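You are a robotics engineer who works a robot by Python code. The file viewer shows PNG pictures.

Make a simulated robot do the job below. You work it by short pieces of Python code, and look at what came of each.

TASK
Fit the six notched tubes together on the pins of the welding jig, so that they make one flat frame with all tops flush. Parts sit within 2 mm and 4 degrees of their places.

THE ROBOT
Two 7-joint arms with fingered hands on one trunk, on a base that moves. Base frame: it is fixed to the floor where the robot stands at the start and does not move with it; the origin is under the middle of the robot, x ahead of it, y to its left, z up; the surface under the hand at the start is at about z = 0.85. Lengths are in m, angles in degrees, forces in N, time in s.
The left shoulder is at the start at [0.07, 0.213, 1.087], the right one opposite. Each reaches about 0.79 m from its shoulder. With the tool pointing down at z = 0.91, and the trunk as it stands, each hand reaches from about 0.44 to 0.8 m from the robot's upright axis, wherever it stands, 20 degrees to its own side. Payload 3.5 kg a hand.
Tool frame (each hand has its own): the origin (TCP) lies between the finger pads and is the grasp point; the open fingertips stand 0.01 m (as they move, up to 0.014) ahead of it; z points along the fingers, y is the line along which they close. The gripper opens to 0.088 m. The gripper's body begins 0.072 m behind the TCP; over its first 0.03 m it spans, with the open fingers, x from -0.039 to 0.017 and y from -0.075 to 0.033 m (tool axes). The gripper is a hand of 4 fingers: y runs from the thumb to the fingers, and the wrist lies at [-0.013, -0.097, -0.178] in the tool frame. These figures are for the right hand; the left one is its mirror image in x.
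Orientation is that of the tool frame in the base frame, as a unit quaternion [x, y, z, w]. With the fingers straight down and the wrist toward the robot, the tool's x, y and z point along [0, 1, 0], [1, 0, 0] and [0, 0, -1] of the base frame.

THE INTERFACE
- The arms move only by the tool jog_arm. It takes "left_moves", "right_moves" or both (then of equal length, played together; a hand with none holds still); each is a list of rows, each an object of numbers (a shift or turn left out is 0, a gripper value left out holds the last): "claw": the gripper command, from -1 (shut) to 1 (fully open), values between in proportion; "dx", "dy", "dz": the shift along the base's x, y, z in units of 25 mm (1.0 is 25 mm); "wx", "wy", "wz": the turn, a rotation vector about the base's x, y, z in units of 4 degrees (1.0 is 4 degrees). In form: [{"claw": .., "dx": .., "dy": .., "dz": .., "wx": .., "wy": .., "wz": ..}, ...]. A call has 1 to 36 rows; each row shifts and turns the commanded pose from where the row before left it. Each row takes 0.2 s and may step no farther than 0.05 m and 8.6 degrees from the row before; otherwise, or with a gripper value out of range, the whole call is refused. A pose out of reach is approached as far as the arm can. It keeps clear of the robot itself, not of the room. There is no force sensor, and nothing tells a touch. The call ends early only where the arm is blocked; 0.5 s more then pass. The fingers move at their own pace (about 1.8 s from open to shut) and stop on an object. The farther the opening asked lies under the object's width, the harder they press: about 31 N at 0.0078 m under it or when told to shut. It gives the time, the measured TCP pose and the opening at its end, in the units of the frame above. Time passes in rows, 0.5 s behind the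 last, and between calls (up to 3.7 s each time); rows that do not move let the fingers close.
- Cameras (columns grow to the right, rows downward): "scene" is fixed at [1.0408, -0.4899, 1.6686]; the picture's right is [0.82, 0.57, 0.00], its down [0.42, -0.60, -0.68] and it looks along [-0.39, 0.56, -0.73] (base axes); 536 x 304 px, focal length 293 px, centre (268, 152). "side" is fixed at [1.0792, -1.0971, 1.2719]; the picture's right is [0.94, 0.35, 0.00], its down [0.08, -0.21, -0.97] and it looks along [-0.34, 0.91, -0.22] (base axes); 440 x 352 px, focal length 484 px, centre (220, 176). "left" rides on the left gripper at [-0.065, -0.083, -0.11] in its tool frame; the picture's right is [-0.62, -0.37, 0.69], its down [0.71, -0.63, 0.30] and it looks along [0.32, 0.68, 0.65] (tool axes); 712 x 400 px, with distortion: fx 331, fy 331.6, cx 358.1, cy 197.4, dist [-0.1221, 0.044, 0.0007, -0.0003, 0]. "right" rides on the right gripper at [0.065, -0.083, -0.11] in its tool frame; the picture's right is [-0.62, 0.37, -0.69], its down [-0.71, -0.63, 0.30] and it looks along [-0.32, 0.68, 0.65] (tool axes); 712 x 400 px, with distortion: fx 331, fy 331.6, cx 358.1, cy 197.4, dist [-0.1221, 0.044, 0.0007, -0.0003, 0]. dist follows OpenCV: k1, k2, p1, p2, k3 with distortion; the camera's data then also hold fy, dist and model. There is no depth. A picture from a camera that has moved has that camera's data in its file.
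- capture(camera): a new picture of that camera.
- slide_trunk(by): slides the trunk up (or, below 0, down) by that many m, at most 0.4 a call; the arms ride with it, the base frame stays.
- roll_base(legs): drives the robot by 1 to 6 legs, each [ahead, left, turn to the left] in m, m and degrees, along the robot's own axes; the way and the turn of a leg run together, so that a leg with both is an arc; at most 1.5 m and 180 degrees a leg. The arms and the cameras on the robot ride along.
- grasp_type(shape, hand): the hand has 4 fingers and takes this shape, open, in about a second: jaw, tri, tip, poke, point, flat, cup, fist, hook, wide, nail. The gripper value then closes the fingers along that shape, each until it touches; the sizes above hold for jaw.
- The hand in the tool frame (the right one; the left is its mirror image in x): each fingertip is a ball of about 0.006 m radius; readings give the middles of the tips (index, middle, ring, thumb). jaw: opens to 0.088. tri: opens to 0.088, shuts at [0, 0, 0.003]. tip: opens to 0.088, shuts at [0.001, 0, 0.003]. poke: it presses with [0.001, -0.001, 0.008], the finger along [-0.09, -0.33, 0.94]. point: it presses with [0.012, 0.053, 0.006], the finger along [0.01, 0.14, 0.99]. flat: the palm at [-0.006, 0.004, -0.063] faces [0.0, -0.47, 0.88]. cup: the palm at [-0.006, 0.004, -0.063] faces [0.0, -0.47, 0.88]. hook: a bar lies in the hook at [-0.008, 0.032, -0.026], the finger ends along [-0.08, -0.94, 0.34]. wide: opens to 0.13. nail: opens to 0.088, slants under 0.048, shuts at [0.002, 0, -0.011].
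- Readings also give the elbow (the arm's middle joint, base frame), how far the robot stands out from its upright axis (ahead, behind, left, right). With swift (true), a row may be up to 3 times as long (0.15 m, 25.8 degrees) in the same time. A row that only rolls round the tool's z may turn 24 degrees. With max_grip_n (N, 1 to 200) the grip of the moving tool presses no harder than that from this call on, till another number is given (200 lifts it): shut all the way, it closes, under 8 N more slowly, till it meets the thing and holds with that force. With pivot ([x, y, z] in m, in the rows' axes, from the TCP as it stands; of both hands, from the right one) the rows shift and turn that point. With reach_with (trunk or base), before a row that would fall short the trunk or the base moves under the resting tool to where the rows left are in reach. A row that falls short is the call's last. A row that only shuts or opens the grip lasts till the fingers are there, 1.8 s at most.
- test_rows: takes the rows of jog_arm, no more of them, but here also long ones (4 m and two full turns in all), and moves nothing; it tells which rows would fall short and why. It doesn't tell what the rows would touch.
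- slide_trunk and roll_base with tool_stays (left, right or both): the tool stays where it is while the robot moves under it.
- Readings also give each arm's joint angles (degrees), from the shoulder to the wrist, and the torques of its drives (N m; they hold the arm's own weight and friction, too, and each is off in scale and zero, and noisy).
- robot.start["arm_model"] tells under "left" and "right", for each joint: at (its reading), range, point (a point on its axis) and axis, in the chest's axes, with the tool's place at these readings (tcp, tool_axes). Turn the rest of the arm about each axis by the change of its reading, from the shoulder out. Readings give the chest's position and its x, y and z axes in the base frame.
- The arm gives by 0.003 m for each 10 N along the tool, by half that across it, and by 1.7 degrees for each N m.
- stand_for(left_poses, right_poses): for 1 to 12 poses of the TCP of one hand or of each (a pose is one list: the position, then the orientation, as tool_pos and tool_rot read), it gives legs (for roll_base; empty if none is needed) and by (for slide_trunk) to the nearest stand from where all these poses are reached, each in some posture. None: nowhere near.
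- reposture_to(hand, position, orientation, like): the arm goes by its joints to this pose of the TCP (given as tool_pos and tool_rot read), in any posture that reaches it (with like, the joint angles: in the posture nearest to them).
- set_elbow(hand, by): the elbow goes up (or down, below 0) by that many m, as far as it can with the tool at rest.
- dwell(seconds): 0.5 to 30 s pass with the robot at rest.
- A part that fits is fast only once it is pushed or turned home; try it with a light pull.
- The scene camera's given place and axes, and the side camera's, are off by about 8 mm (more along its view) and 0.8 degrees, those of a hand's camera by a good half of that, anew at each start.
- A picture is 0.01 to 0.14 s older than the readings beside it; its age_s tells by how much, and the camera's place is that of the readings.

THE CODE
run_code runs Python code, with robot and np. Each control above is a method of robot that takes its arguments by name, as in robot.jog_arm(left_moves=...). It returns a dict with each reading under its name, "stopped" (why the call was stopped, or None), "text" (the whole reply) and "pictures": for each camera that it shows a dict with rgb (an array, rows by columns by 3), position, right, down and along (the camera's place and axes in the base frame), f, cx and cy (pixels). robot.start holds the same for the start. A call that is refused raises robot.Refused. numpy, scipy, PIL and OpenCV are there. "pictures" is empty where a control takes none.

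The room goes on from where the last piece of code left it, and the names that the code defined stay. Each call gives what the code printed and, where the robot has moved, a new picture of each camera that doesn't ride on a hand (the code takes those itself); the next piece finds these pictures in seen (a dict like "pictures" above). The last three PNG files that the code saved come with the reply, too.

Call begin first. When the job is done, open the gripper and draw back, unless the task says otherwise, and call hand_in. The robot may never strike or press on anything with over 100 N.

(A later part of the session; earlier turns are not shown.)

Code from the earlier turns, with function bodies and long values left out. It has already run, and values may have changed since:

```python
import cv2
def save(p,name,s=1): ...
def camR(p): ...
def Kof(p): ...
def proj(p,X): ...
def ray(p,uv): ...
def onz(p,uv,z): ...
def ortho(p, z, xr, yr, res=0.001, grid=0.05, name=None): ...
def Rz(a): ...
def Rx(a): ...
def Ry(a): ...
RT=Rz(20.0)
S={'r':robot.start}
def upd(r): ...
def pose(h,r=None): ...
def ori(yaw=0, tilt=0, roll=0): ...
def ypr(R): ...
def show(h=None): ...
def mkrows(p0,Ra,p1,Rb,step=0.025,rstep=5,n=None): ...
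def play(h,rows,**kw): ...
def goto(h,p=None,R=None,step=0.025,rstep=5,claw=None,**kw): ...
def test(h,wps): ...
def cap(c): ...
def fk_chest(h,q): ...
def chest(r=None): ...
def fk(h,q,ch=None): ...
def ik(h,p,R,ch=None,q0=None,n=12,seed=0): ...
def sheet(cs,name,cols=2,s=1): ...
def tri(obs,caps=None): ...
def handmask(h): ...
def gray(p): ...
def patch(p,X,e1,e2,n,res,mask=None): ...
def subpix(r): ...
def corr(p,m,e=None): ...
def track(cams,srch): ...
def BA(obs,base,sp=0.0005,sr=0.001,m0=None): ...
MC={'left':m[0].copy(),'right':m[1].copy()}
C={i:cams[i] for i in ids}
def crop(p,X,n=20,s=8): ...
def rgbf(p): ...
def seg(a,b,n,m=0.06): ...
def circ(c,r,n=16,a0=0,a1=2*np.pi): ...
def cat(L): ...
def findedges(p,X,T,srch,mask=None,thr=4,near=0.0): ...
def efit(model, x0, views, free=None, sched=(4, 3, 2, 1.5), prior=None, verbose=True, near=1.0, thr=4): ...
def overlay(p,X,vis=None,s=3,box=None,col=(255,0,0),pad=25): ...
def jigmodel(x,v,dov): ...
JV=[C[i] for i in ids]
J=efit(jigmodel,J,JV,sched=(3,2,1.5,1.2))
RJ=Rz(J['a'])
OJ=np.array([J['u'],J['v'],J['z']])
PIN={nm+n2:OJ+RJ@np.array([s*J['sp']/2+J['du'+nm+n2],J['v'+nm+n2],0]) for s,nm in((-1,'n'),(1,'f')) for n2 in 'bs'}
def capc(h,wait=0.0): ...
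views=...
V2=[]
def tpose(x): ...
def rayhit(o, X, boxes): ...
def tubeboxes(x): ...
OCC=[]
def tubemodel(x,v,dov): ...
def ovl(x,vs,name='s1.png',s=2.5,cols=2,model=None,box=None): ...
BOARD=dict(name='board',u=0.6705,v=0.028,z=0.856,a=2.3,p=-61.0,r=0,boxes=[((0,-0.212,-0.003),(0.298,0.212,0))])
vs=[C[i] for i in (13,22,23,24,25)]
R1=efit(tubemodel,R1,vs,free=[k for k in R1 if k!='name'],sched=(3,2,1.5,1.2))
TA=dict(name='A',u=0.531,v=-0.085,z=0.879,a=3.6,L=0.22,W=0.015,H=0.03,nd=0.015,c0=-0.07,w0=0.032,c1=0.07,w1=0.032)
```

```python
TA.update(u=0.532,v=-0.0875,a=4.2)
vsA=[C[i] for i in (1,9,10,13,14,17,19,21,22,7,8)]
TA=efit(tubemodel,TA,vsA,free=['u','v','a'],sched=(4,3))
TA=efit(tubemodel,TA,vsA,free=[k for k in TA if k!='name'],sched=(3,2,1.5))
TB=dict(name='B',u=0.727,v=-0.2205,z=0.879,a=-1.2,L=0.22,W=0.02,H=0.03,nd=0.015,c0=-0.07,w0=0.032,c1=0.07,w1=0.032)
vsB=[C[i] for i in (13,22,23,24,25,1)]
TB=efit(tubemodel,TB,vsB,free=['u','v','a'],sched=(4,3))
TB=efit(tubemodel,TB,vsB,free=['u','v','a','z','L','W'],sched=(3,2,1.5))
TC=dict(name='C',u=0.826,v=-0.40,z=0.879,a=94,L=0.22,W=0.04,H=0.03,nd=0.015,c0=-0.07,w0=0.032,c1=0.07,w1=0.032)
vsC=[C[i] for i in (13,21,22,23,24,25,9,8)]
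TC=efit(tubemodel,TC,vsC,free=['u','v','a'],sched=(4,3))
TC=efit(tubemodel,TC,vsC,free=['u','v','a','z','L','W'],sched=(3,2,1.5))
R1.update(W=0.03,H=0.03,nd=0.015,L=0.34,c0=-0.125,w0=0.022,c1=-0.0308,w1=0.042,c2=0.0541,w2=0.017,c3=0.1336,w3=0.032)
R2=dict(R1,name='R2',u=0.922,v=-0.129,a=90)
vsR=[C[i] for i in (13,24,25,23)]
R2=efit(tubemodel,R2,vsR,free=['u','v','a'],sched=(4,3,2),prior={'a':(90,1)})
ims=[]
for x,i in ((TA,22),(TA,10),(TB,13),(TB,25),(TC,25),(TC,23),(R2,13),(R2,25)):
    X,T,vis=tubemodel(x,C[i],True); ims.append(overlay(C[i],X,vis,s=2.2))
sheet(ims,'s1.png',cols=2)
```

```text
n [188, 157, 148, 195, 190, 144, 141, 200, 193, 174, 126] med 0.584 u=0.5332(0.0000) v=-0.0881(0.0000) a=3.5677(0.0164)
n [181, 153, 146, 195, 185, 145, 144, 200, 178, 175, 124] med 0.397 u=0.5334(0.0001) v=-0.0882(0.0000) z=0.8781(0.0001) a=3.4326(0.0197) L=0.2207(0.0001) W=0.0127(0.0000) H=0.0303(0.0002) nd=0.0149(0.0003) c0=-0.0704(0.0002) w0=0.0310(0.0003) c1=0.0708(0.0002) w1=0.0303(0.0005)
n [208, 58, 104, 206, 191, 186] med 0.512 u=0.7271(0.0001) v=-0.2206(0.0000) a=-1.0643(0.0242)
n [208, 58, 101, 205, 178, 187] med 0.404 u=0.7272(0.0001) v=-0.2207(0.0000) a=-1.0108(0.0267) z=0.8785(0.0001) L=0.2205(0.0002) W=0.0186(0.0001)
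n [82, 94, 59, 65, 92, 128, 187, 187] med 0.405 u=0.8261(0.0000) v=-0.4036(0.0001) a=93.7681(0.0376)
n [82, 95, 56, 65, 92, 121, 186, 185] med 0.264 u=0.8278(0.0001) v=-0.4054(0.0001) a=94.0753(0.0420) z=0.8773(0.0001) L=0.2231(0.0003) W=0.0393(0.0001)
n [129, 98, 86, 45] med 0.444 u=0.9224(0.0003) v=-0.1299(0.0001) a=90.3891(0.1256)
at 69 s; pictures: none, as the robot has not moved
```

View /workdir/runs/start0/s1.png

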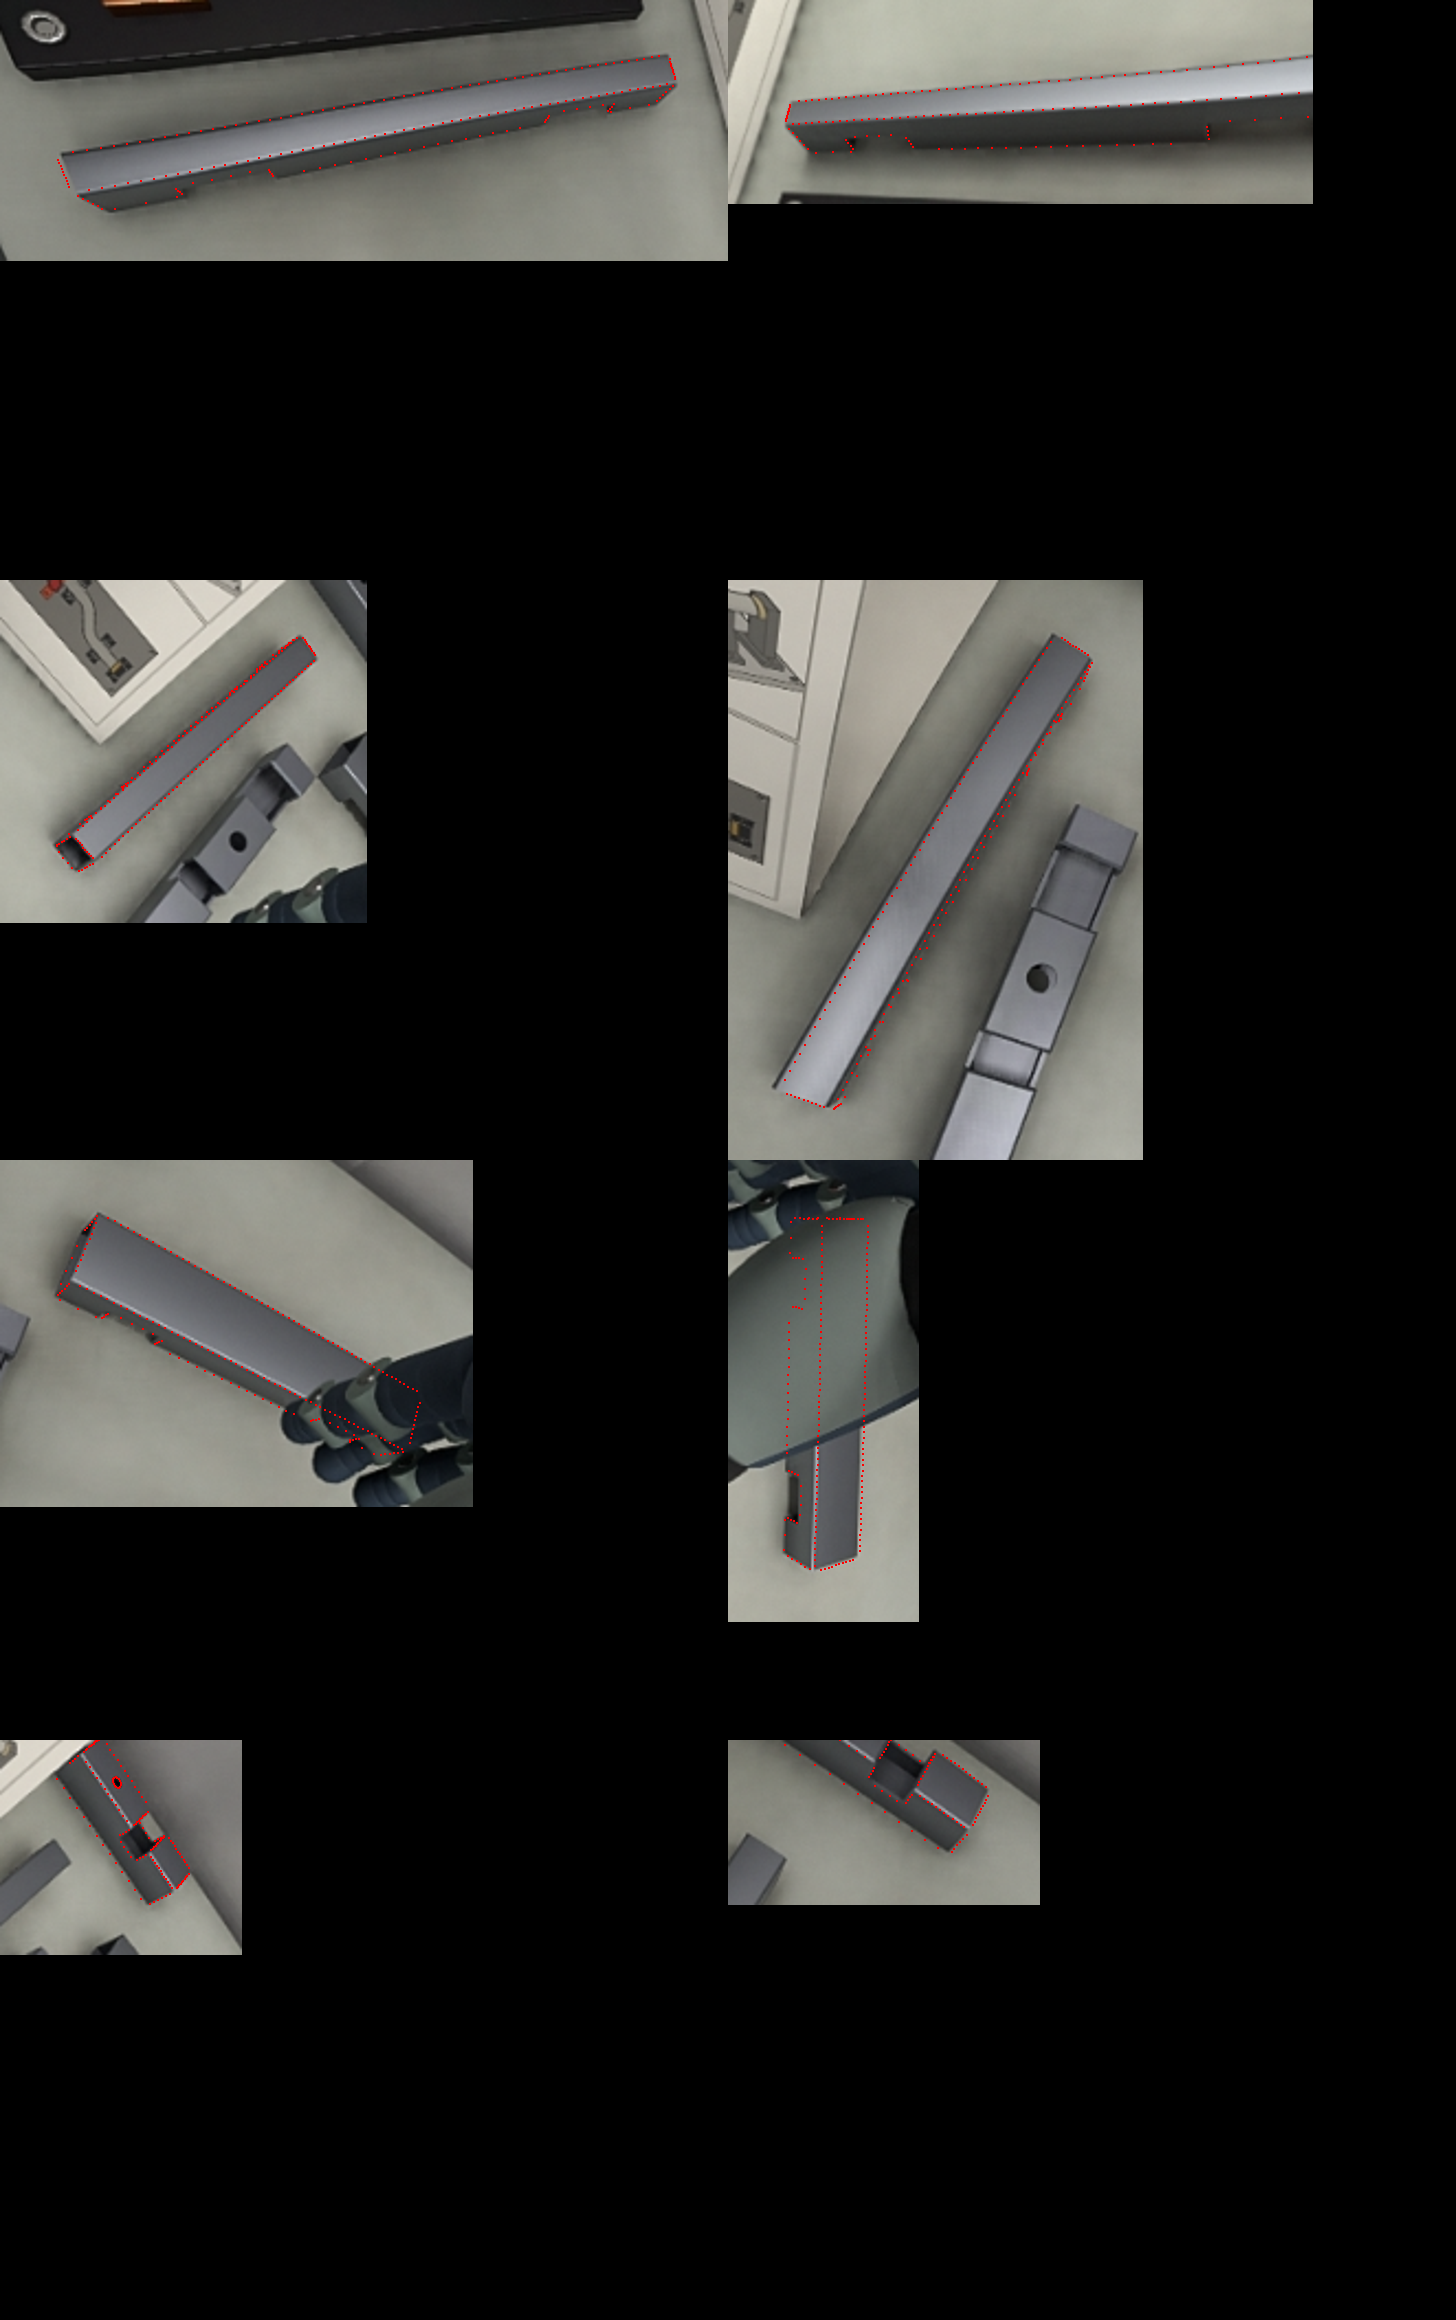

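```python
TA.update(W=0.015,L=0.22,H=0.03,nd=0.015,c0=-0.07,c1=0.07,w0=0.032,w1=0.032); TB.update(W=0.02,L=0.22); TC.update(W=0.04,L=0.22)
goto('right',[0.5,-0.33,1.13],ori(0,10))
upd(robot.roll_base(legs=[[-0.2,0,0]])); show()
w=[([0.27,-0.30,1.0],ori(0,0)),([0.27,-0.30,0.95],ori(30,-10))]
print(test('right',w)[:300])
V3=[]
for p,R in w:
    goto('right',p,R); V3.append(capc('right',0.5))
V3.append(capc('left'))
show()
sheet(V3,'s2.png')
```

```text
left [0.2181 0.4207 1.1205] ypr [-0.13 19.54 -0.21] w 0.0874 q [169.3, 17.7, -28.4, 104.7, 0.9, -42.4, -33.5] elb [-0.052  0.316  1.457]
right [ 0.2961 -0.3297  1.1329] ypr [-0.04  9.84  0.25] w 0.0875 q [163.0, 7.8, -19.7, 103.9, -10.3, -31.7, -14.2] elb [-0.02  -0.262  1.459]
base [-0.2014  0.0007] -0.3999999999999986 chest z 1.1877 t 74.3
every row is in reach
right fingertips at the last pose, as now bent (base frame): [[0.386, -0.148, 0.955], [0.398, -0.156, 0.954], [0.408, -0.166, 0.957], [0.327, -0.226, 0.939]]
goto err [ 0.0038 -0.0004 -0.0019] 0.2609886347198078
left [0.2193 0.4197 1.1198] ypr [-0.27 19.77 -0.12] w 0.0874 q [169.3, 17.7, -28.4, 104.6, 0.9, -42.5, -33.5] elb [-0.05   0.317  1.455]
right [ 0.2686 -0.2985  0.9499] ypr [ 30.07 -10.24   0.06] w 0.0875 q [142.4, 31.4, -23.3, 119.1, -35.8, 4.7, -66.4] elb [ 0.038 -0.375  1.363]
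base [-0.2014  0.0007] -0.3999999999999986 chest z 1.1873 t 80.2
at 80 s; pictures: scene, side, s2.png
```

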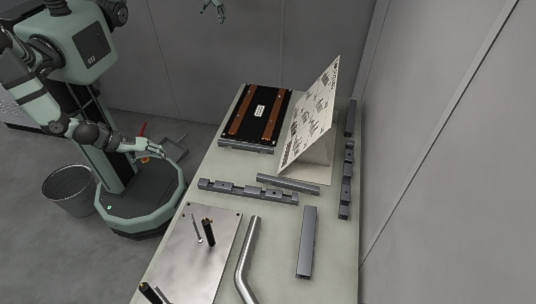

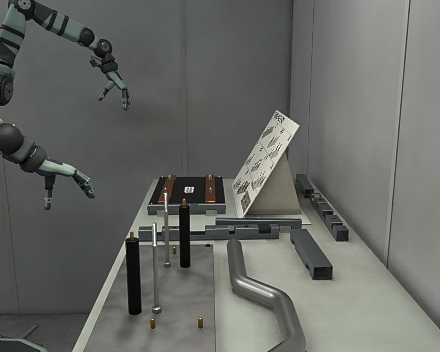

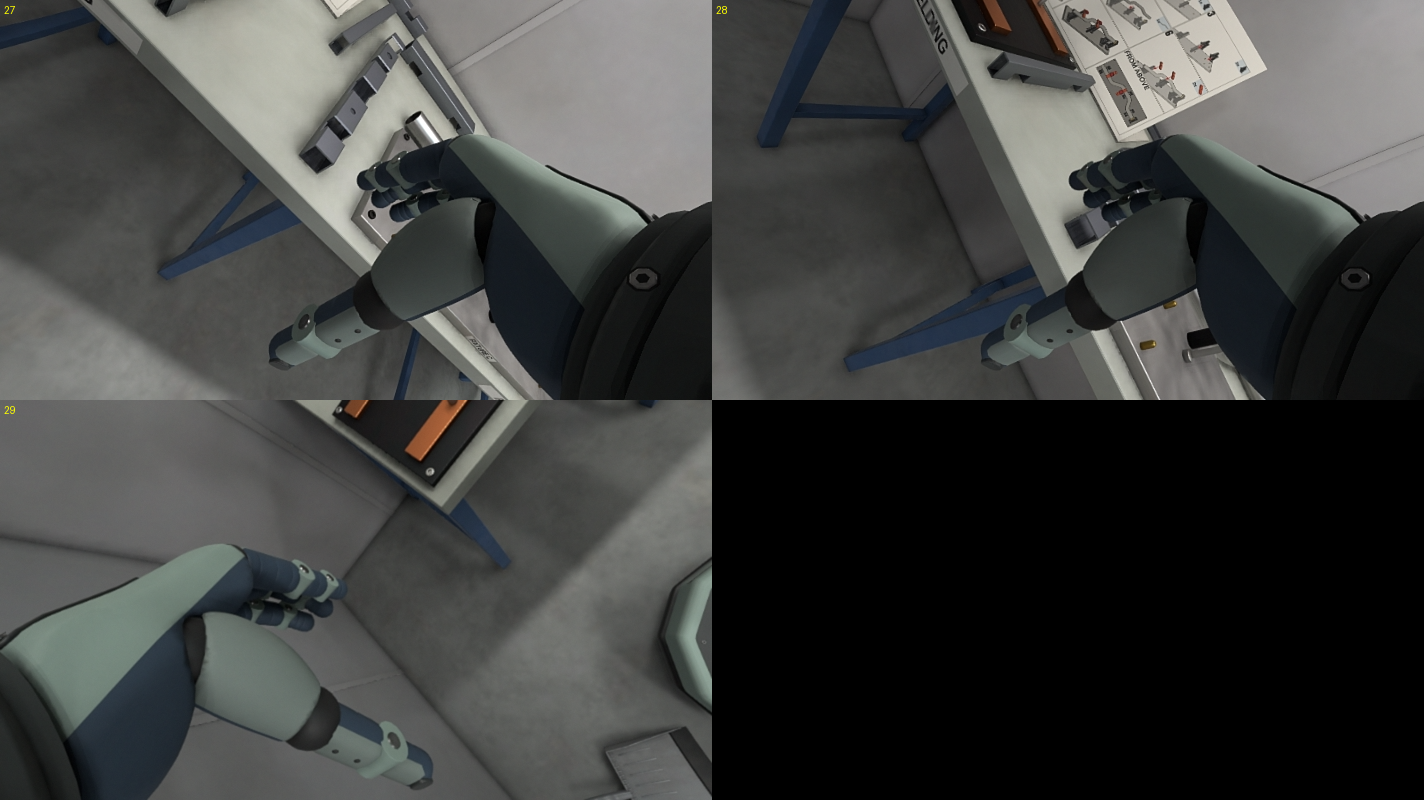

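```python
print('mid leg',onz(C[27],[(158,270),(166,279)],0),onz(C[28],[(132,358),(138,371)],0))
print('left leg',onz(C[28],[(45,143),(66,147)],0),onz(C[29],[(503,169),(510,163)],0))
print('left back leg',onz(C[28],[(195,138)],0))
print('right leg',onz(C[27],[(400,399)],0))
print('wall floor',onz(C[28],[(220,170),(270,275)],0),onz(C[29],[(340,172),(410,98),(400,255),(510,399)],0))
print('dustpan',onz(C[29],[(606,352),(686,327),(650,390)],0))
print('table edge',onz(C[27],[(200,98),(300,192)],0.849),onz(C[29],[(443,107)],0.849))
sc=cap('scene')
print('bucket',onz(sc,[(82,218),(100,205)],0.0))
# base outline from view 5
print('base',onz(C[5],[(598,200),(612,150),(612,250),(660,105),(650,295)],0.15))
print(test('right',[([0.3,-0.3,1.1],ori(0,10))])[:100])
goto('right',[0.3,-0.3,1.12],ori(0,10))
ortho(C[27],0,(-0.2,1.2),(-1.3,0.9),res=0.002,grid=0.1,name='o1.png')
```

```text
mid leg [[ 0.4764 -0.3358  0.    ]
 [ 0.4708 -0.3716  0.    ]] [[ 0.4725 -0.3394  0.    ]
 [ 0.4745 -0.377   0.    ]]
left leg [[0.4445 0.3072 0.    ]
 [0.4895 0.2934 0.    ]] [[0.4499 0.3325 0.    ]
 [0.447  0.3009 0.    ]]
left back leg [[0.925  0.3227 0.    ]]
right leg [[ 0.66   -1.5201  0.    ]]
wall floor [[ 0.9816  0.1749  0.    ]
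 [ 1.0104 -0.2888  0.    ]] [[ 0.9803  0.8197  0.    ]
 [ 0.9415  0.3608  0.    ]
 [ 0.5002  0.8522  0.    ]
 [-0.1432  0.8772  0.    ]]
dustpan [[-0.1861  0.5278  0.    ]
 [-0.2411  0.3188  0.    ]
 [-0.3208  0.5149  0.    ]]
table edge [[ 0.3892 -0.1789  0.849 ]
 [ 0.3994 -0.308   0.849 ]] [[0.3731 0.3371 0.849 ]]
bucket [[-0.5957 -0.1769  0.    ]
 [-0.5456 -0.0625  0.    ]]
base [[ 0.2629  0.0676  0.15  ]
 [ 0.2635 -0.0691  0.15  ]
 [ 0.1976  0.1866  0.15  ]
 [ 0.189  -0.2011  0.15  ]
 [ 0.0889  0.2711  0.15  ]]
every row is in reach
right fingertips at the last pose, as now bent (base frame): [[0.429, -0.158,
at 83 s; pictures: scene, side, o1.png
```

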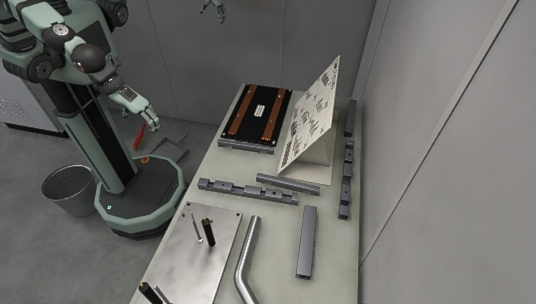

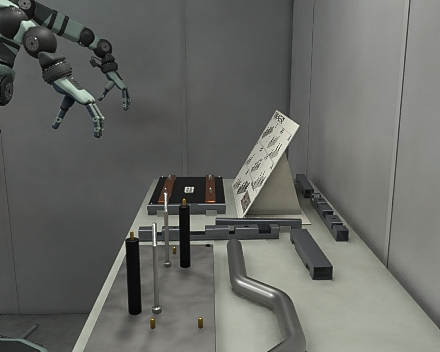

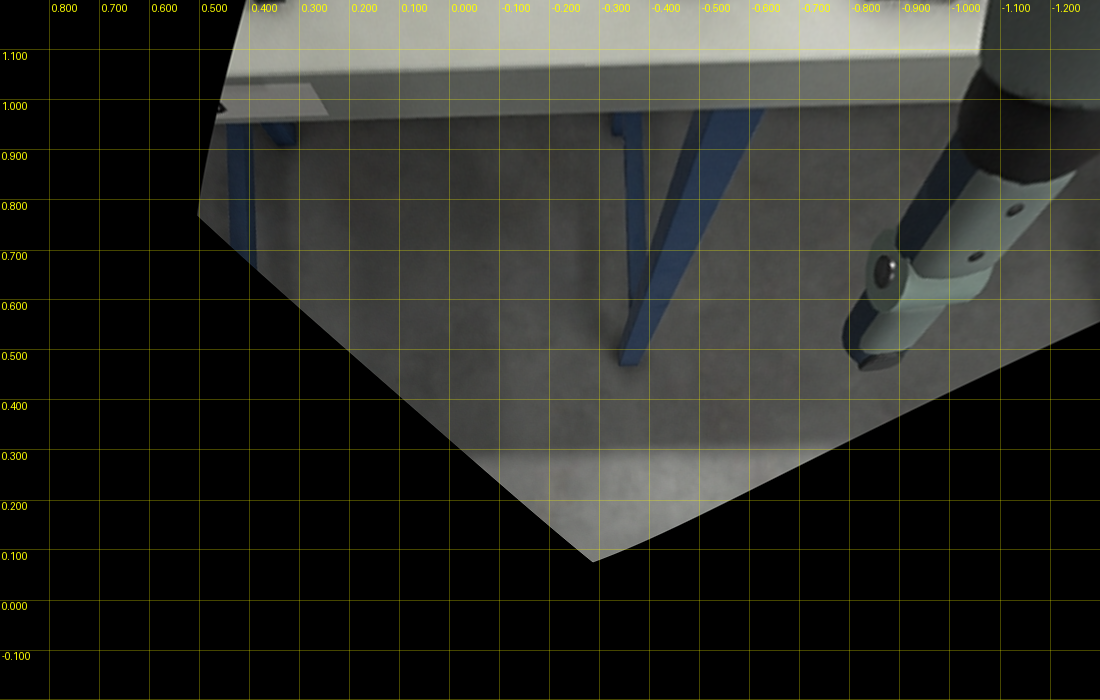

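```python
def claw(h,w,n=1,**kw):
    c=float(np.clip(w/0.088*2-1,-1,1))
    r=upd(robot.jog_arm(**{h+'_moves':[dict(claw=c)]*n},**kw)); return r
def base():
    b=S['r']['robot x, y, heading']; return (RT.T@np.array([b[0],b[1],0]))[:2],b[2]-20
def drive(u,v,**kw):
    b,a=base(); d=Rz(a).T@np.array([u-b[0],v-b[1],0])
    return upd(robot.roll_base(legs=[[float(d[0]),float(d[1]),float(-a) if abs(a)>0.7 else 0.0]],**kw))
goto('right',[0.2,-0.36,1.2],ori(0,10))
goto('left',[0.28,0.25,1.12],ori(-30,15))
for w in (0.06,0.045,0.03,0.015):
    claw('left',w,2); print(w,S['r']['left_gripper_width'],S['r']['left_fingertips'])
upd(robot.grasp_type(shape='tri',hand='left'))
for w in (0.06,0.03,0.015):
    claw('left',w,2); print('tri',w,S['r']['left_gripper_width'],S['r']['left_fingertips'])
upd(robot.grasp_type(shape='jaw',hand='left'))
show()
def chs(u,v,z): return np.array([u+0.004,v,z]),np.eye(3)
for bu,bv,z in [(0.0,-0.3,1.19),(0.05,-0.35,1.19),(0.05,-0.35,1.1),(0.05,-0.45,1.19)]:
    s=ik('left',np.array([0.603,-0.284,0.87]),ori(-86),chs(bu,bv,z),n=4)
    print(bu,bv,z,[(round(a),b.round()) for a,b in s[:1]])
for bu,bv,z in [(0.0,0,1.19),(-0.05,-0.05,1.19),(0.0,-0.1,1.1),(0.0,-0.2,1.19)]:
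  for uu in (0.453,0.593):
    s=ik('left',np.array([uu,0.14,0.89]),ori(2),chs(bu,bv,z),n=4)
    print(bu,bv,z,uu,[(round(a),b.round()) for a,b in s[:1]])
```

```text
0.06 0.0589 [[-0.0045, 0.0364, 0.0029], [0.009, 0.0362, 0.0024], [0.0231, 0.0374, 0.0005], [0.0004, -0.0379, 0.0019]]
0.045 0.0436 [[-0.0049, 0.0281, 0.0041], [0.0087, 0.0285, 0.0032], [0.023, 0.0293, -0.0002], [-0.0001, -0.0266, 0.0021]]
0.03 0.0295 [[-0.0046, 0.0205, 0.003], [0.0082, 0.0214, 0.0038], [0.0224, 0.0217, 0.0003], [-0.0009, -0.0211, 0.0008]]
0.015 0.0145 [[-0.0052, 0.0123, 0.0034], [0.0094, 0.0129, 0.0024], [0.023, 0.0144, -0.0012], [-0.0007, -0.0134, 0.0022]]
tri 0.06 0.0582 [[-0.0071, 0.0359, 0.0036], [0.0069, 0.0363, 0.0033], [0.0212, -0.0065, -0.0455], [-0.0003, -0.037, 0.002]]
tri 0.03 0.0286 [[-0.0066, 0.0202, 0.0036], [0.0074, 0.0212, 0.0029], [0.0212, -0.0065, -0.0455], [-0.0003, -0.021, 0.002]]
tri 0.015 0.0139 [[-0.0066, 0.0132, 0.0038], [0.0072, 0.0136, 0.0027], [0.0215, -0.0054, -0.0474], [-0.0001, -0.0145, 0.0039]]
left [0.2793 0.2488 1.1209] ypr [-29.72  14.78   0.13] w 0.0866 q [163.8, 10.4, -7.1, 106.5, -7.9, -38.4, -34.6] elb [-0.021  0.27   1.456]
right [ 0.1991 -0.3583  1.199 ] ypr [0.36 9.96 0.06] w 0.0875 q [170.0, -9.2, -51.2, 112.2, -45.3, -38.5, -10.9] elb [-0.063 -0.187  1.476]
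base [-0.2014  0.0007] -0.3999999999999986 chest z 1.1861 t 98.1
0.0 -0.3 1.19 [(28, array([ 92.,   5.,  45.,  45.,  12., -46., -98.]))]
0.05 -0.35 1.19 [(42, array([100.,  19.,  42.,  72.,   9., -35., -99.]))]
0.05 -0.35 1.1 [(44, array([112.,  21.,  43.,  78.,  13., -39., -94.]))]
0.05 -0.45 1.19 [(50, array([ 104.,   27.,   31.,   72.,   -0.,  -42., -101.]))]
0.0 0 1.19 0.453 [(19, array([109.,  28.,  52., 125.,  58.,  39.,   3.]))]
0.0 0 1.19 0.593 [(43, array([108.,  20.,  45.,  91.,  40.,  18., -19.]))]
-0.05 -0.05 1.19 0.453 [(29, array([107.,  40.,  53., 115.,  49.,  34., -21.]))]
-0.05 -0.05 1.19 0.593 [(46, array([104.,  23.,  46.,  76.,  35.,  10., -32.]))]
0.0 -0.1 1.1 0.453 [(12, array([133.,  52.,  43., 132.,  55.,  23., -18.]))]
0.0 -0.1 1.1 0.593 [(40, array([121.,  38.,  46.,  96.,  44.,   9., -32.]))]
0.0 -0.2 1.19 0.453 [(24, array([102.,  79.,  61., 120.,  43.,  29., -58.]))]
0.0 -0.2 1.19 0.593 [(56, array([110.,  48.,  40.,  87.,  28.,   9., -49.]))]
at 98 s; pictures: scene, side
```

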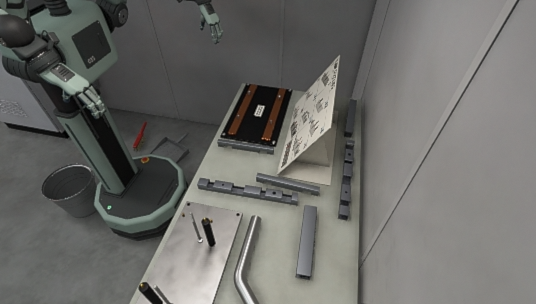

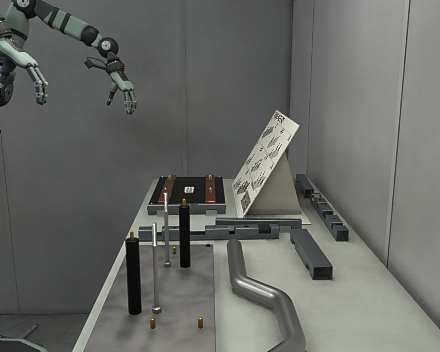

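```python
upd(robot.set_elbow(hand='left',by=-0.12)); upd(robot.set_elbow(hand='right',by=-0.12)); show()
drive(0.04,-0.36); show()
def gpose(x,h,s=0.0,dz=-0.009,flip=False):
    # grasp pose on tube x: TCP at s along the tube, dz under its top; tool x along tube +x (or -x if flip)
    o,R=tpose(x); return o+R@np.array([s,0,dz]), ori(((x['a']-90+(180 if flip else 0))+180)%360-180)
g,Rg=gpose(R1,'left',0.0)
w=[(np.array([0.52,-0.2,1.08]),ori(-60,5)),(g+[0,0,0.12],Rg),(g,Rg)]
print(test('left',w)[:200])
goto('left',*w[0]); goto('left',*w[1],claw=0.25)
a=capc('left',0.5); show()
goto('left',g+[0,0,0.05],Rg); b=capc('left',0.5)
OCC[:]=[BOARD]
x=efit(tubemodel,R1,[a,b],free=['u','v','a','z'],sched=(4,3,2))
ovl(x,[a,b],'s1.png',s=2,cols=1,box=(0,0,712,400))
```

```text
left [0.28   0.2487 1.1216] ypr [-29.73  15.01   0.03] w 0.0871 q [139.0, 48.4, 61.6, 100.1, 72.3, -24.5, -66.1] elb [0.025 0.416 1.339]
right [ 0.1999 -0.3583  1.1992] ypr [ 0.43  9.93 -0.19] w 0.0875 q [147.2, -17.4, -81.4, 107.6, -82.1, -27.4, -0.5] elb [ 0.029 -0.153  1.429]
base [-0.2014  0.0007] -0.3999999999999986 chest z 1.1871 t 101.4
left [ 0.5232 -0.1097  1.1208] ypr [-29.56  14.94   0.14] w 0.0871 q [138.9, 48.4, 61.6, 100.1, 72.3, -24.5, -66.1] elb [0.265 0.059 1.342]
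right [ 0.4459 -0.7178  1.1988] ypr [ 0.76  9.93 -0.16] w 0.0875 q [147.4, -17.3, -81.2, 107.5, -81.9, -27.5, -0.5] elb [ 0.276 -0.512  1.427]
base [ 0.0462 -0.3576] 0.1999999999999993 chest z 1.1869 t 104.6
every row is in reach
left fingertips at the last pose, as now bent (base frame): [[0.678, -0.107, 0.867], [0.692, -0.103, 0.867], [0.704, -0.098, 0.87], [0.642, -0.015, 0.869]]
left [ 0.6021 -0.2834  0.9897] ypr [-85.87  -0.22  -0.05] w 0.0547 q [110.4, 25.8, 58.8, 76.0, 33.8, -40.3, -105.9] elb [ 0.38  -0.039  1.27 ]
right [ 0.4454 -0.7179  1.1989] ypr [ 0.85  9.93 -0.15] w 0.0875 q [147.4, -17.3, -81.3, 107.6, -81.9, -27.6, -0.6] elb [ 0.275 -0.511  1.432]
base [ 0.0462 -0.3577] 0.1999999999999993 chest z 1.1872 t 108.7
n [184, 126] med 0.491 u=0.6031(0.0000) v=-0.2846(0.0001) a=3.9700(0.0294) z=0.8772(0.0001)
at 110 s; pictures: scene, side, s1.png
```

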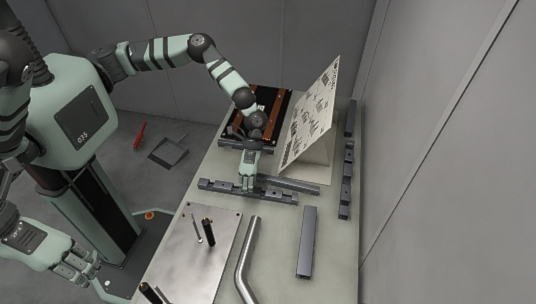

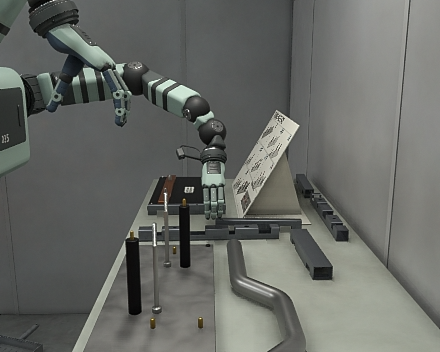

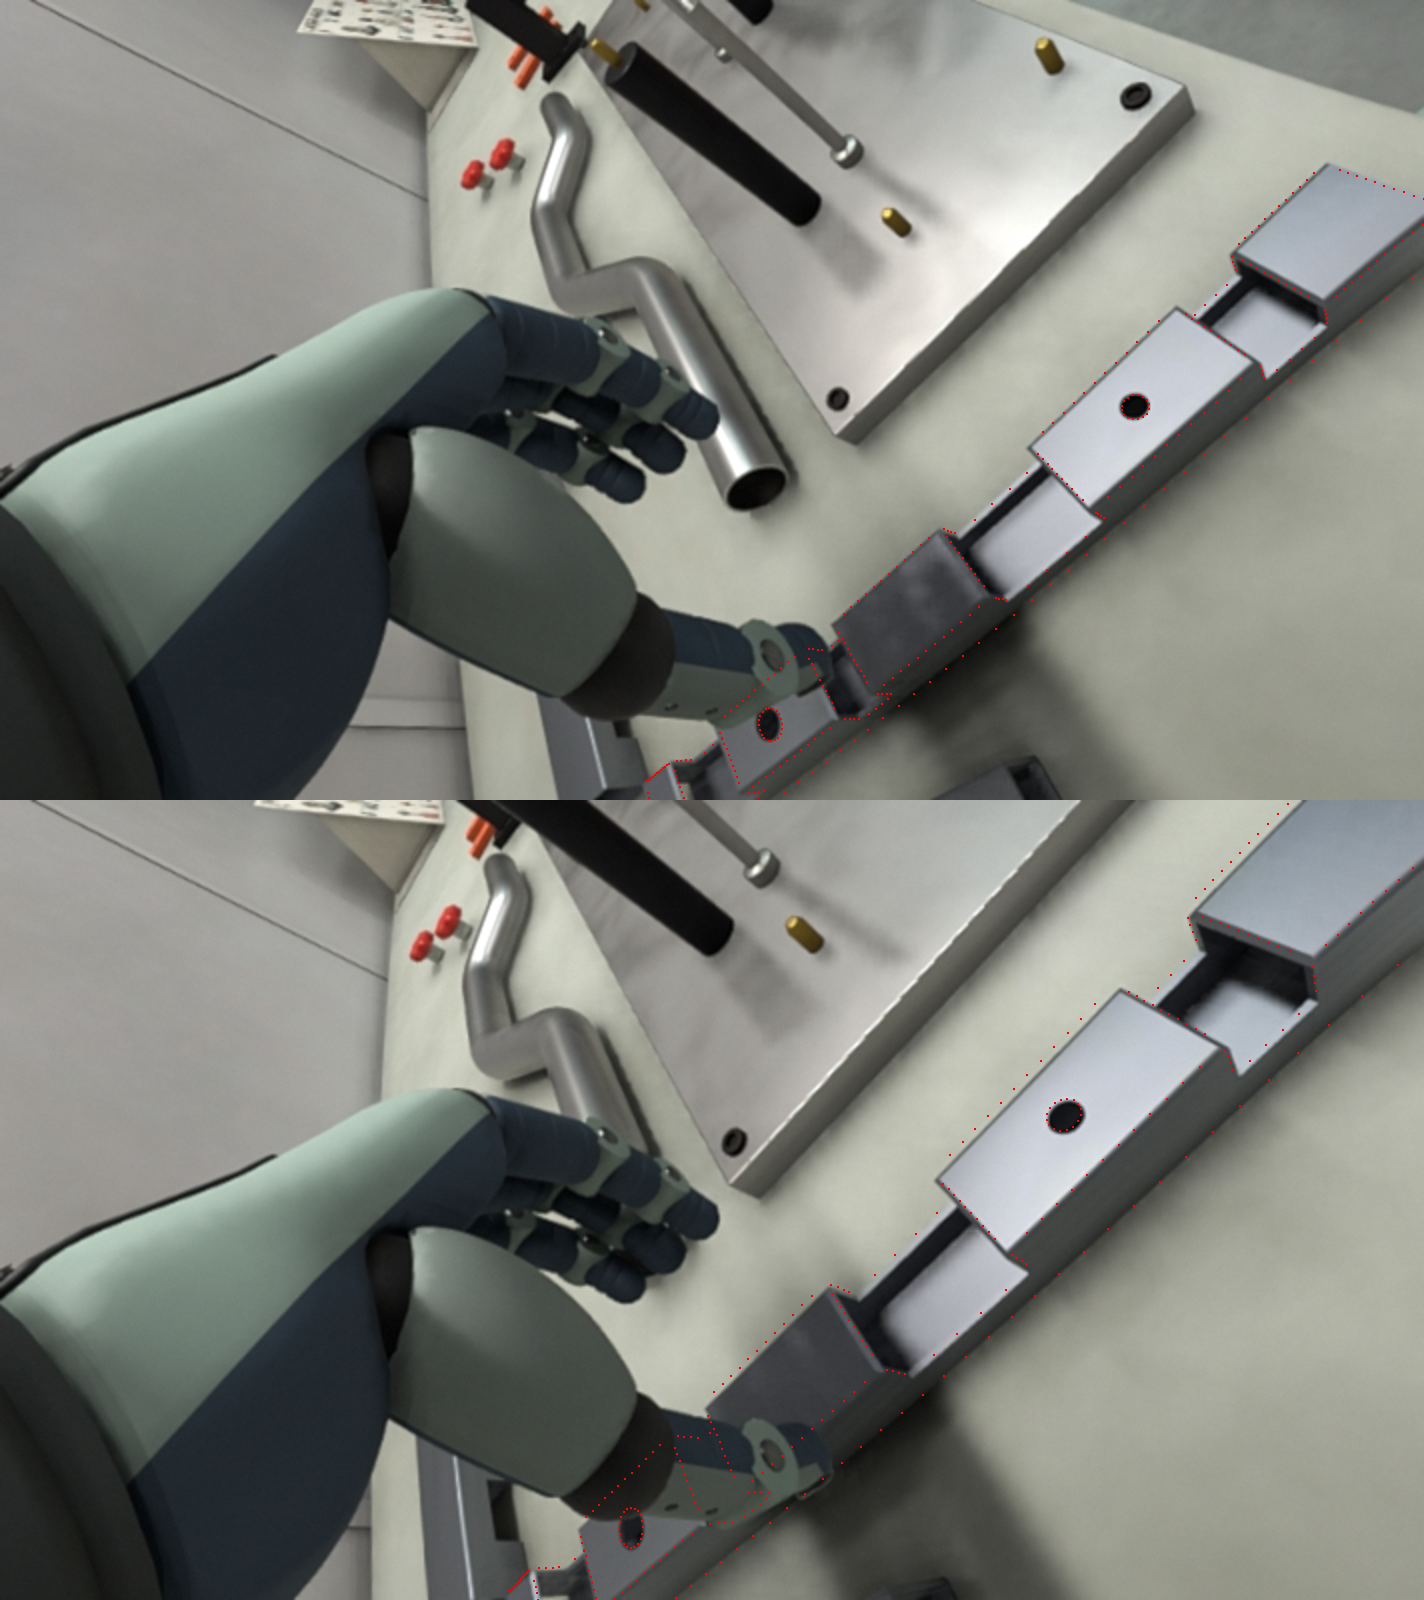

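```python
def tubemodel(x,v,dov):
    o,R=tpose(x); i=v['id']
    if 'du%d'%i in x: o=o+np.array([x['du%d'%i],x['dv%d'%i],x['dz%d'%i]])
    L=x['L']/2; w=x['W']/2; H=x['H']; nd=x['nd']; B,xs=tubeboxes(x); E=[]; K=[]; rail='hb' in x; cr=x.get('cr',0.002)
    cp=R.T@(v['position']-o)
    zn,zf,zb=(0,-H,-nd) if rail else (-H,0,-H+nd)
    def corner(s,z):
        sz=1 if z==0 else -1; c=np.array([s*(w-cr),z-sz*cr]); d=cp[1:]-c; d/=np.linalg.norm(d)
        n=np.array([-d[1],d[0]]); n=n if n@np.array([s,sz])>0 else -n
        sil=n[0]*s>=-0.02 and n[1]*sz>=-0.02
        return c+cr*n,sil
    def add(e,k=True): E.append(e); K.append(np.full(len(e[0]),k))
    for s in(-1,1):
        (y,z),k_=corner(s,zf); add(seg((-L,y,z),(L,y,z),60,0.02),k_)
        (y,z),k_=corner(s,zn)
        for k in range(0,len(xs),2): add(seg((xs[k],y,z),(xs[k+1],y,z),12 if rail else (24 if k==2 else 5),0.1),k_)
        for k in range(1,len(xs)-1,2):
            add(seg((xs[k],s*w,zb),(xs[k+1],s*w,zb),6,0.2))
            for e in (k,k+1): add(seg((xs[e],s*w,zb),(xs[e],s*w,zn),5,0.22))
        for e in(-L,L): add(seg((e,s*w,0),(e,s*w,-H),8,0.15))
    for e in (xs if rail else [-L,L]): add(seg((e,-w,0),(e,w,0),12,0.18))
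    for e in(-L,L): add(seg((e,-w,-H),(e,w,-H),4,0.2))
    if rail:
        add(circ((x['hb'],0,0),x['rb'],24)); add(circ((x['hs'],0,0),x['rs'],24))
    X,T=cat(E); Xw=X@R.T+o; vis=None
    if dov:
        sh=cr*0.5
        B2=[((lo[0],lo[1]+sh,lo[2]+sh*(lo[2]==-H)),(hi[0],hi[1]-sh,hi[2]-sh*(hi[2]==0))) for lo,hi in B]
        vis=~rayhit(cp,X,B2)&np.concatenate(K)
        for y in v.get('occ',OCC):
            if y.get('name')==x.get('name'): continue
            o2,R2=tpose(y); vis&=~rayhit(R2.T@(v['position']-o2),(Xw-o2)@R2,y['boxes'] if 'boxes' in y else tubeboxes(y)[0])
    return Xw,T@R.T,vis
def polymask(pts,h='left',d=3):
    m=np.zeros((400,712),np.uint8); cv2.fillPoly(m,[np.array(pts,np.int32)],255); return cv2.dilate(m,np.ones((2*d+1,2*d+1),np.uint8))
ML55=polymask([(0,240),(130,175),(215,143),(250,146),(310,160),(345,185),(362,205),(345,232),(322,250),(300,255),(335,303),(390,308),(417,325),(415,345),(365,365),(285,358),(195,310),(185,350),(150,400),(0,400)])
a['mask']=ML55; b['mask']=ML55
x=dict(R1,cr=0.002); vs=[a,b]+[C[i] for i in (13,22,23,24,25)]; pr={}
for v in vs:
    for k in('du','dv','dz'): x[k+str(v['id'])]=0.0; pr[k+str(v['id'])]=(0,0.0006)
x=efit(tubemodel,x,vs,free=['u','v','z','a']+list(pr),prior=pr,sched=(4,3),verbose=False)
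x=efit(tubemodel,x,vs,free=[k for k in x if k!='name'],prior=pr,sched=(3,2,1.5,1.2))
ovl(x,[b],'s1.png',s=4,cols=1,box=(300,0,712,400))
```

```text
n [268, 227, 402, 217, 286, 398, 315] med 0.211 u=0.6032(0.0005) v=-0.2841(0.0007) z=0.8783(0.0020) a=3.8674(0.0115) L=0.3404(0.0021) W=0.0281(0.0002) H=0.0312(0.0003) nd=0.0179(0.0002) c0=-0.1257(0.0008) w0=0.0225(0.0002) c1=-0.0309(0.0002) w1=0.0421(0.0003) c2=0.0542(0.0004) w2=0.0169(0.0002) c3=0.1335(0.0008) w3=0.0309(0.0003) hb=0.0921(0.0006) hs=-0.0832(0.0005) rb=0.0060(0.0001) rs=0.0041(0.0000) cr=0.0000(0.0002) du31=0.0002(0.0004) dv31=-0.0004(0.0005) dz31=0.0005(0.0008) du32=0.0002(0.0004) dv32=-0.0000(0.0005) dz32=-0.0014(0.0012) du13=-0.0006(0.0007) dv13=0.0003(0.0006) dz13=0.0006(0.0006) du22=0.0001(0.0005) dv22=-0.0006(0.0006) dz22=-0.0002(0.0006) du23=0.0005(0.0005) dv23=-0.0004(0.0008) dz23=-0.0072(0.0011) du24=-0.0001(0.0005) dv24=0.0008(0.0006) dz24=0.0000(0.0006) du25=-0.0004(0.0008) dv25=0.0016(0.0006) dz25=0.0004(0.0006)
at 110 s; pictures: s1.png
```

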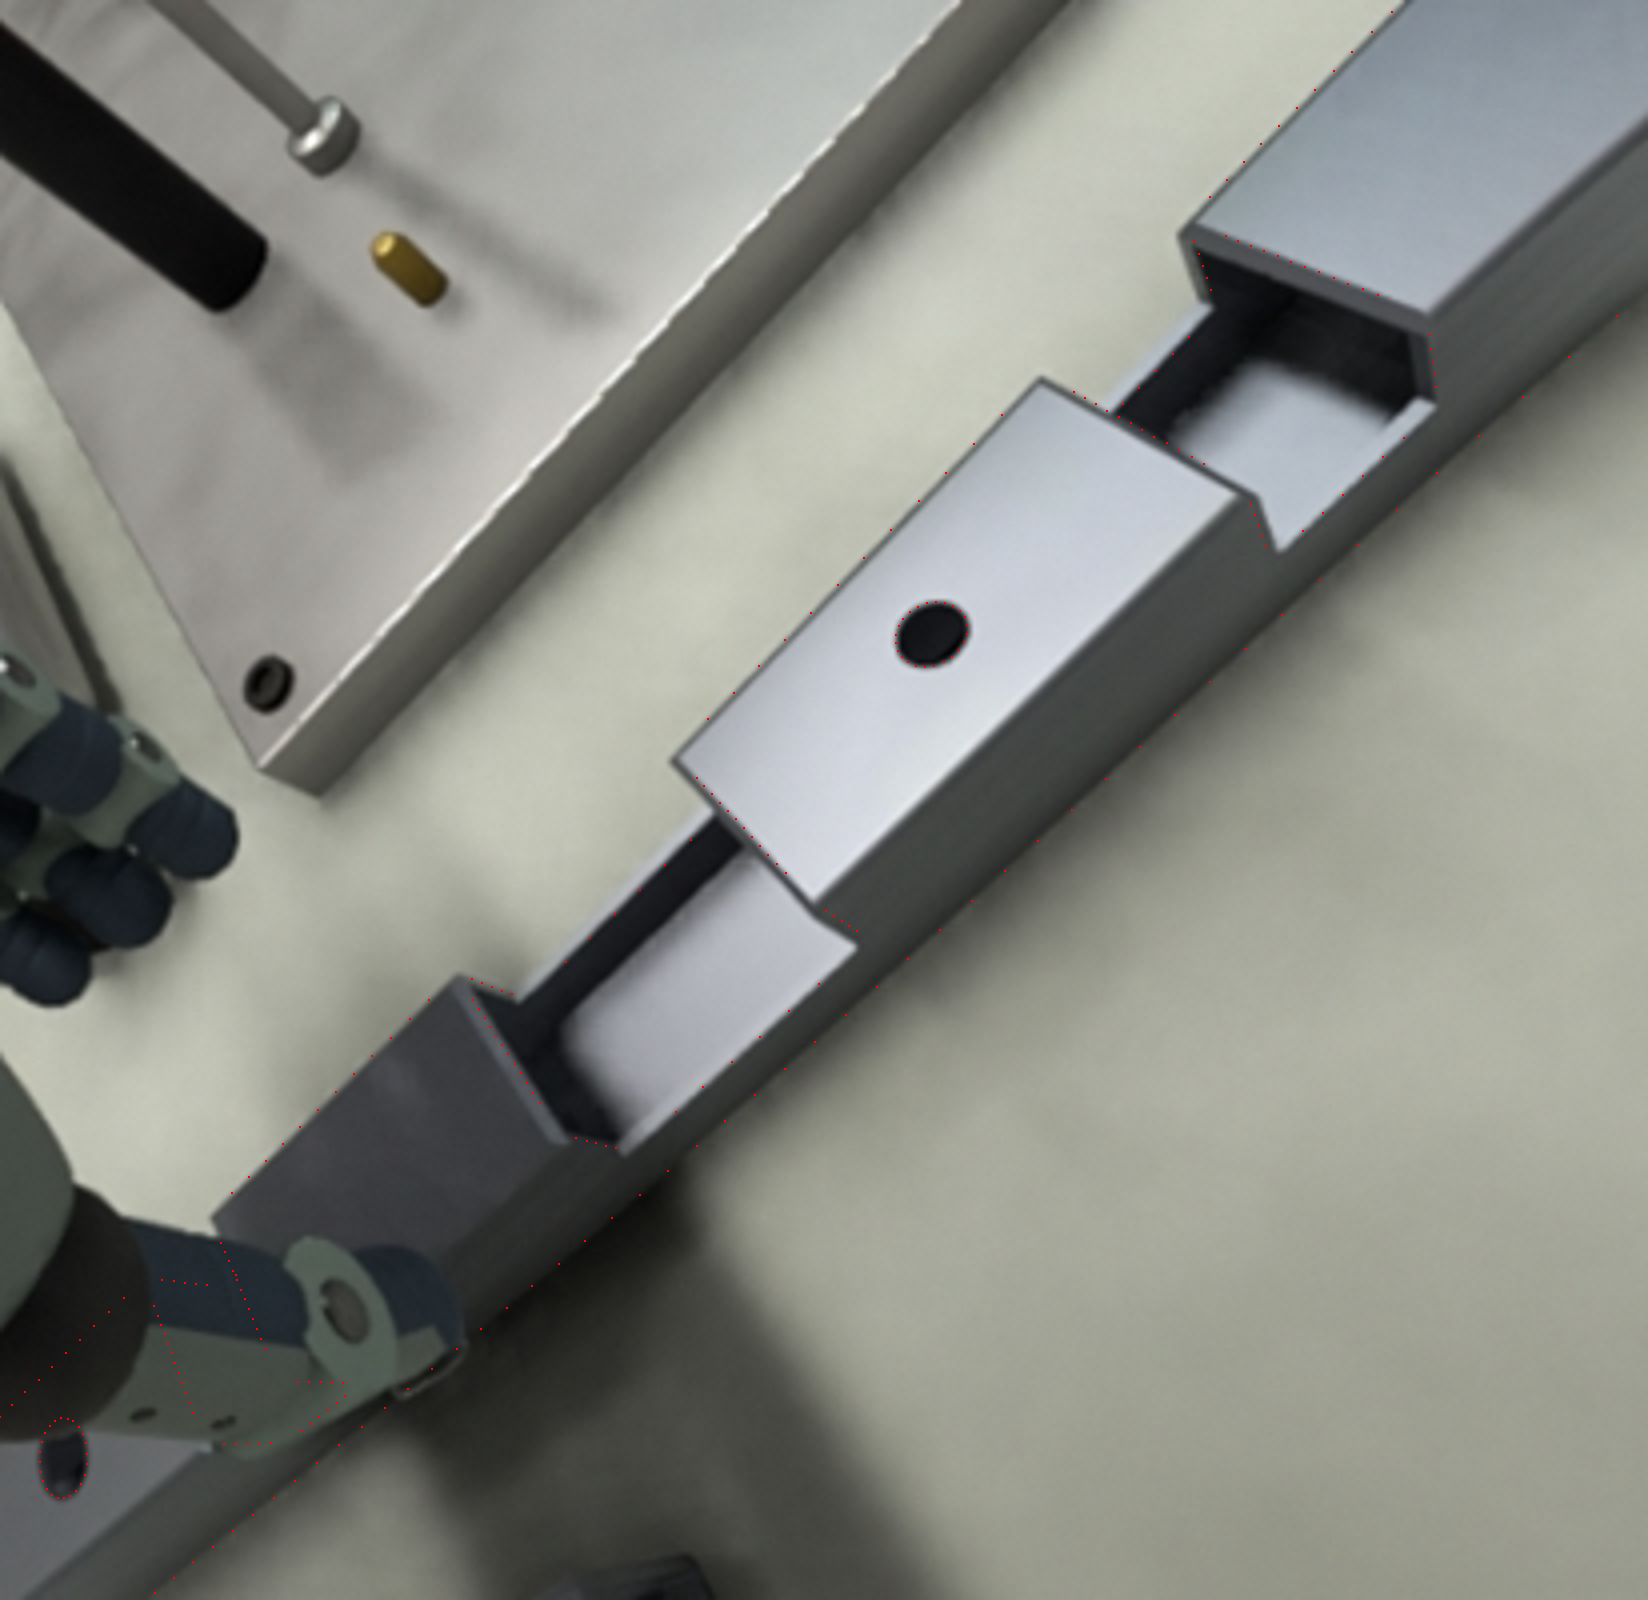

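```python
def tubemodel(x,v,dov):
    o,R=tpose(x); i=v['id']
    if 'du%d'%i in x: o=o+np.array([x['du%d'%i],x['dv%d'%i],x['dz%d'%i]])
    L=x['L']/2; w=x['W']/2; H=x['H']; nd=x['nd']; B,xs=tubeboxes(x); E=[]; K=[]; rail='hb' in x; ch=x.get('ch',0.001); cn=x.get('cn',0.0005)
    cp=R.T@(v['position']-o)
    zn,zf,zb=(0,-H,-nd) if rail else (-H,0,-H+nd)
    def add(e,k=True): E.append(e); K.append(np.full(len(e[0]),k))
    tops=[(xs[k],xs[k+1]) for k in range(0,len(xs),2)] if rail else [(-L,L)]
    bots=[(-L,L)] if rail else [(xs[k],xs[k+1]) for k in range(0,len(xs),2)]
    def nn(a,b): return 12 if rail and b-a<0.2 else (60 if b-a>0.2 else (30 if b-a>0.08 else 8))
    for s in(-1,1):
        dy=s*cp[1]-w
        for a,b in tops:
            add(seg((a,s*(w-ch),0),(b,s*(w-ch),0),nn(a,b),0.06))
            add(seg((a,s*w,-ch),(b,s*w,-ch),nn(a,b),0.06),dy<0 and (cp[2]+dy)/np.linalg.norm(cp)**2*330*ch>2.0)
        for a,b in bots:
            y,z=(s*w,-H+ch) if cp[2]+H>dy else (s*(w-ch),-H)
            add(seg((a,y,z),(b,y,z),nn(a,b),0.06),dy>0.015)
        for k in range(1,len(xs)-1,2):
            add(seg((xs[k],s*w,zb),(xs[k+1],s*w,zb),8,0.2),rail or dy>0.015)
            for e in (k,k+1): add(seg((xs[e],s*w,zb),(xs[e],s*w,zn),6,0.22),dy>0.015)
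        for e in(-L,L): add(seg((e,s*w,0),(e,s*w,-H),8,0.15),dy>0.015)
    for a,b in tops:
        add(seg((a+cn,-w,0),(a+cn,w,0),14,0.18)); add(seg((b-cn,-w,0),(b-cn,w,0),14,0.18))
    if rail:
        add(circ((x['hb'],0,0),x['rb'],24)); add(circ((x['hs'],0,0),x['rs'],24))
    X,T=cat(E); Xw=X@R.T+o; vis=None
    if dov:
        sh=ch*0.55
        B2=[((lo[0],lo[1]+sh,lo[2]+sh*(lo[2]==-H)),(hi[0],hi[1]-sh,hi[2]-sh*(hi[2]==0))) for lo,hi in B]
        vis=~rayhit(cp,X,B2)&np.concatenate(K)
        for y in v.get('occ',OCC):
            if y.get('name')==x.get('name'): continue
            o2,R2=tpose(y); vis&=~rayhit(R2.T@(v['position']-o2),(Xw-o2)@R2,y['boxes'] if 'boxes' in y else tubeboxes(y)[0])
    return Xw,T@R.T,vis
x=dict(R1,ch=0.001,cn=0.0005,rb=0.0061,rs=0.0041,w0=0.021,w1=0.041,w2=0.016,w3=0.031,c0=-0.1255); vs=[a,b]; pr={}
for v in vs:
    for k in('du','dv','dz'): x[k+str(v['id'])]=0.0; pr[k+str(v['id'])]=(0,0.0006)
x=efit(tubemodel,x,vs,free=['u','v','z','a','p','r'][:4]+list(pr),prior=pr,sched=(4,3,2),verbose=False)
pr.update(hs=(-0.0832,1e-5),hb=(0.092,1e-5))
x=efit(tubemodel,x,vs,free=[k for k in x if k not in('name','c3','w3')],prior=pr,sched=(2,1.5,1.2,1.0),near=1.5)
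ovl(x,[b],'s1.png',s=4,cols=1,box=(300,0,712,400))
```

```text
n [344, 270] med 0.122 u=0.6034(0.0006) v=-0.2840(0.0009) z=0.8789(0.0048) a=3.8689(0.0138) L=0.3416(0.0003) W=0.0299(0.0001) H=0.0295(0.0001) nd=0.0156(0.0001) c0=-0.1254(0.0001) w0=0.0203(0.0002) c1=-0.0315(0.0001) w1=0.0390(0.0002) c2=0.0543(0.0002) w2=0.0157(0.0004) hb=0.0920(0.0000) hs=-0.0832(0.0000) rb=0.0058(0.0002) rs=0.0041(0.0001) ch=0.0010(0.0000) cn=0.0011(0.0001) du31=0.0000(0.0006) dv31=-0.0003(0.0009) dz31=0.0012(0.0048) du32=-0.0000(0.0006) dv32=0.0003(0.0009) dz32=-0.0012(0.0048)
at 110 s; pictures: s1.png
```

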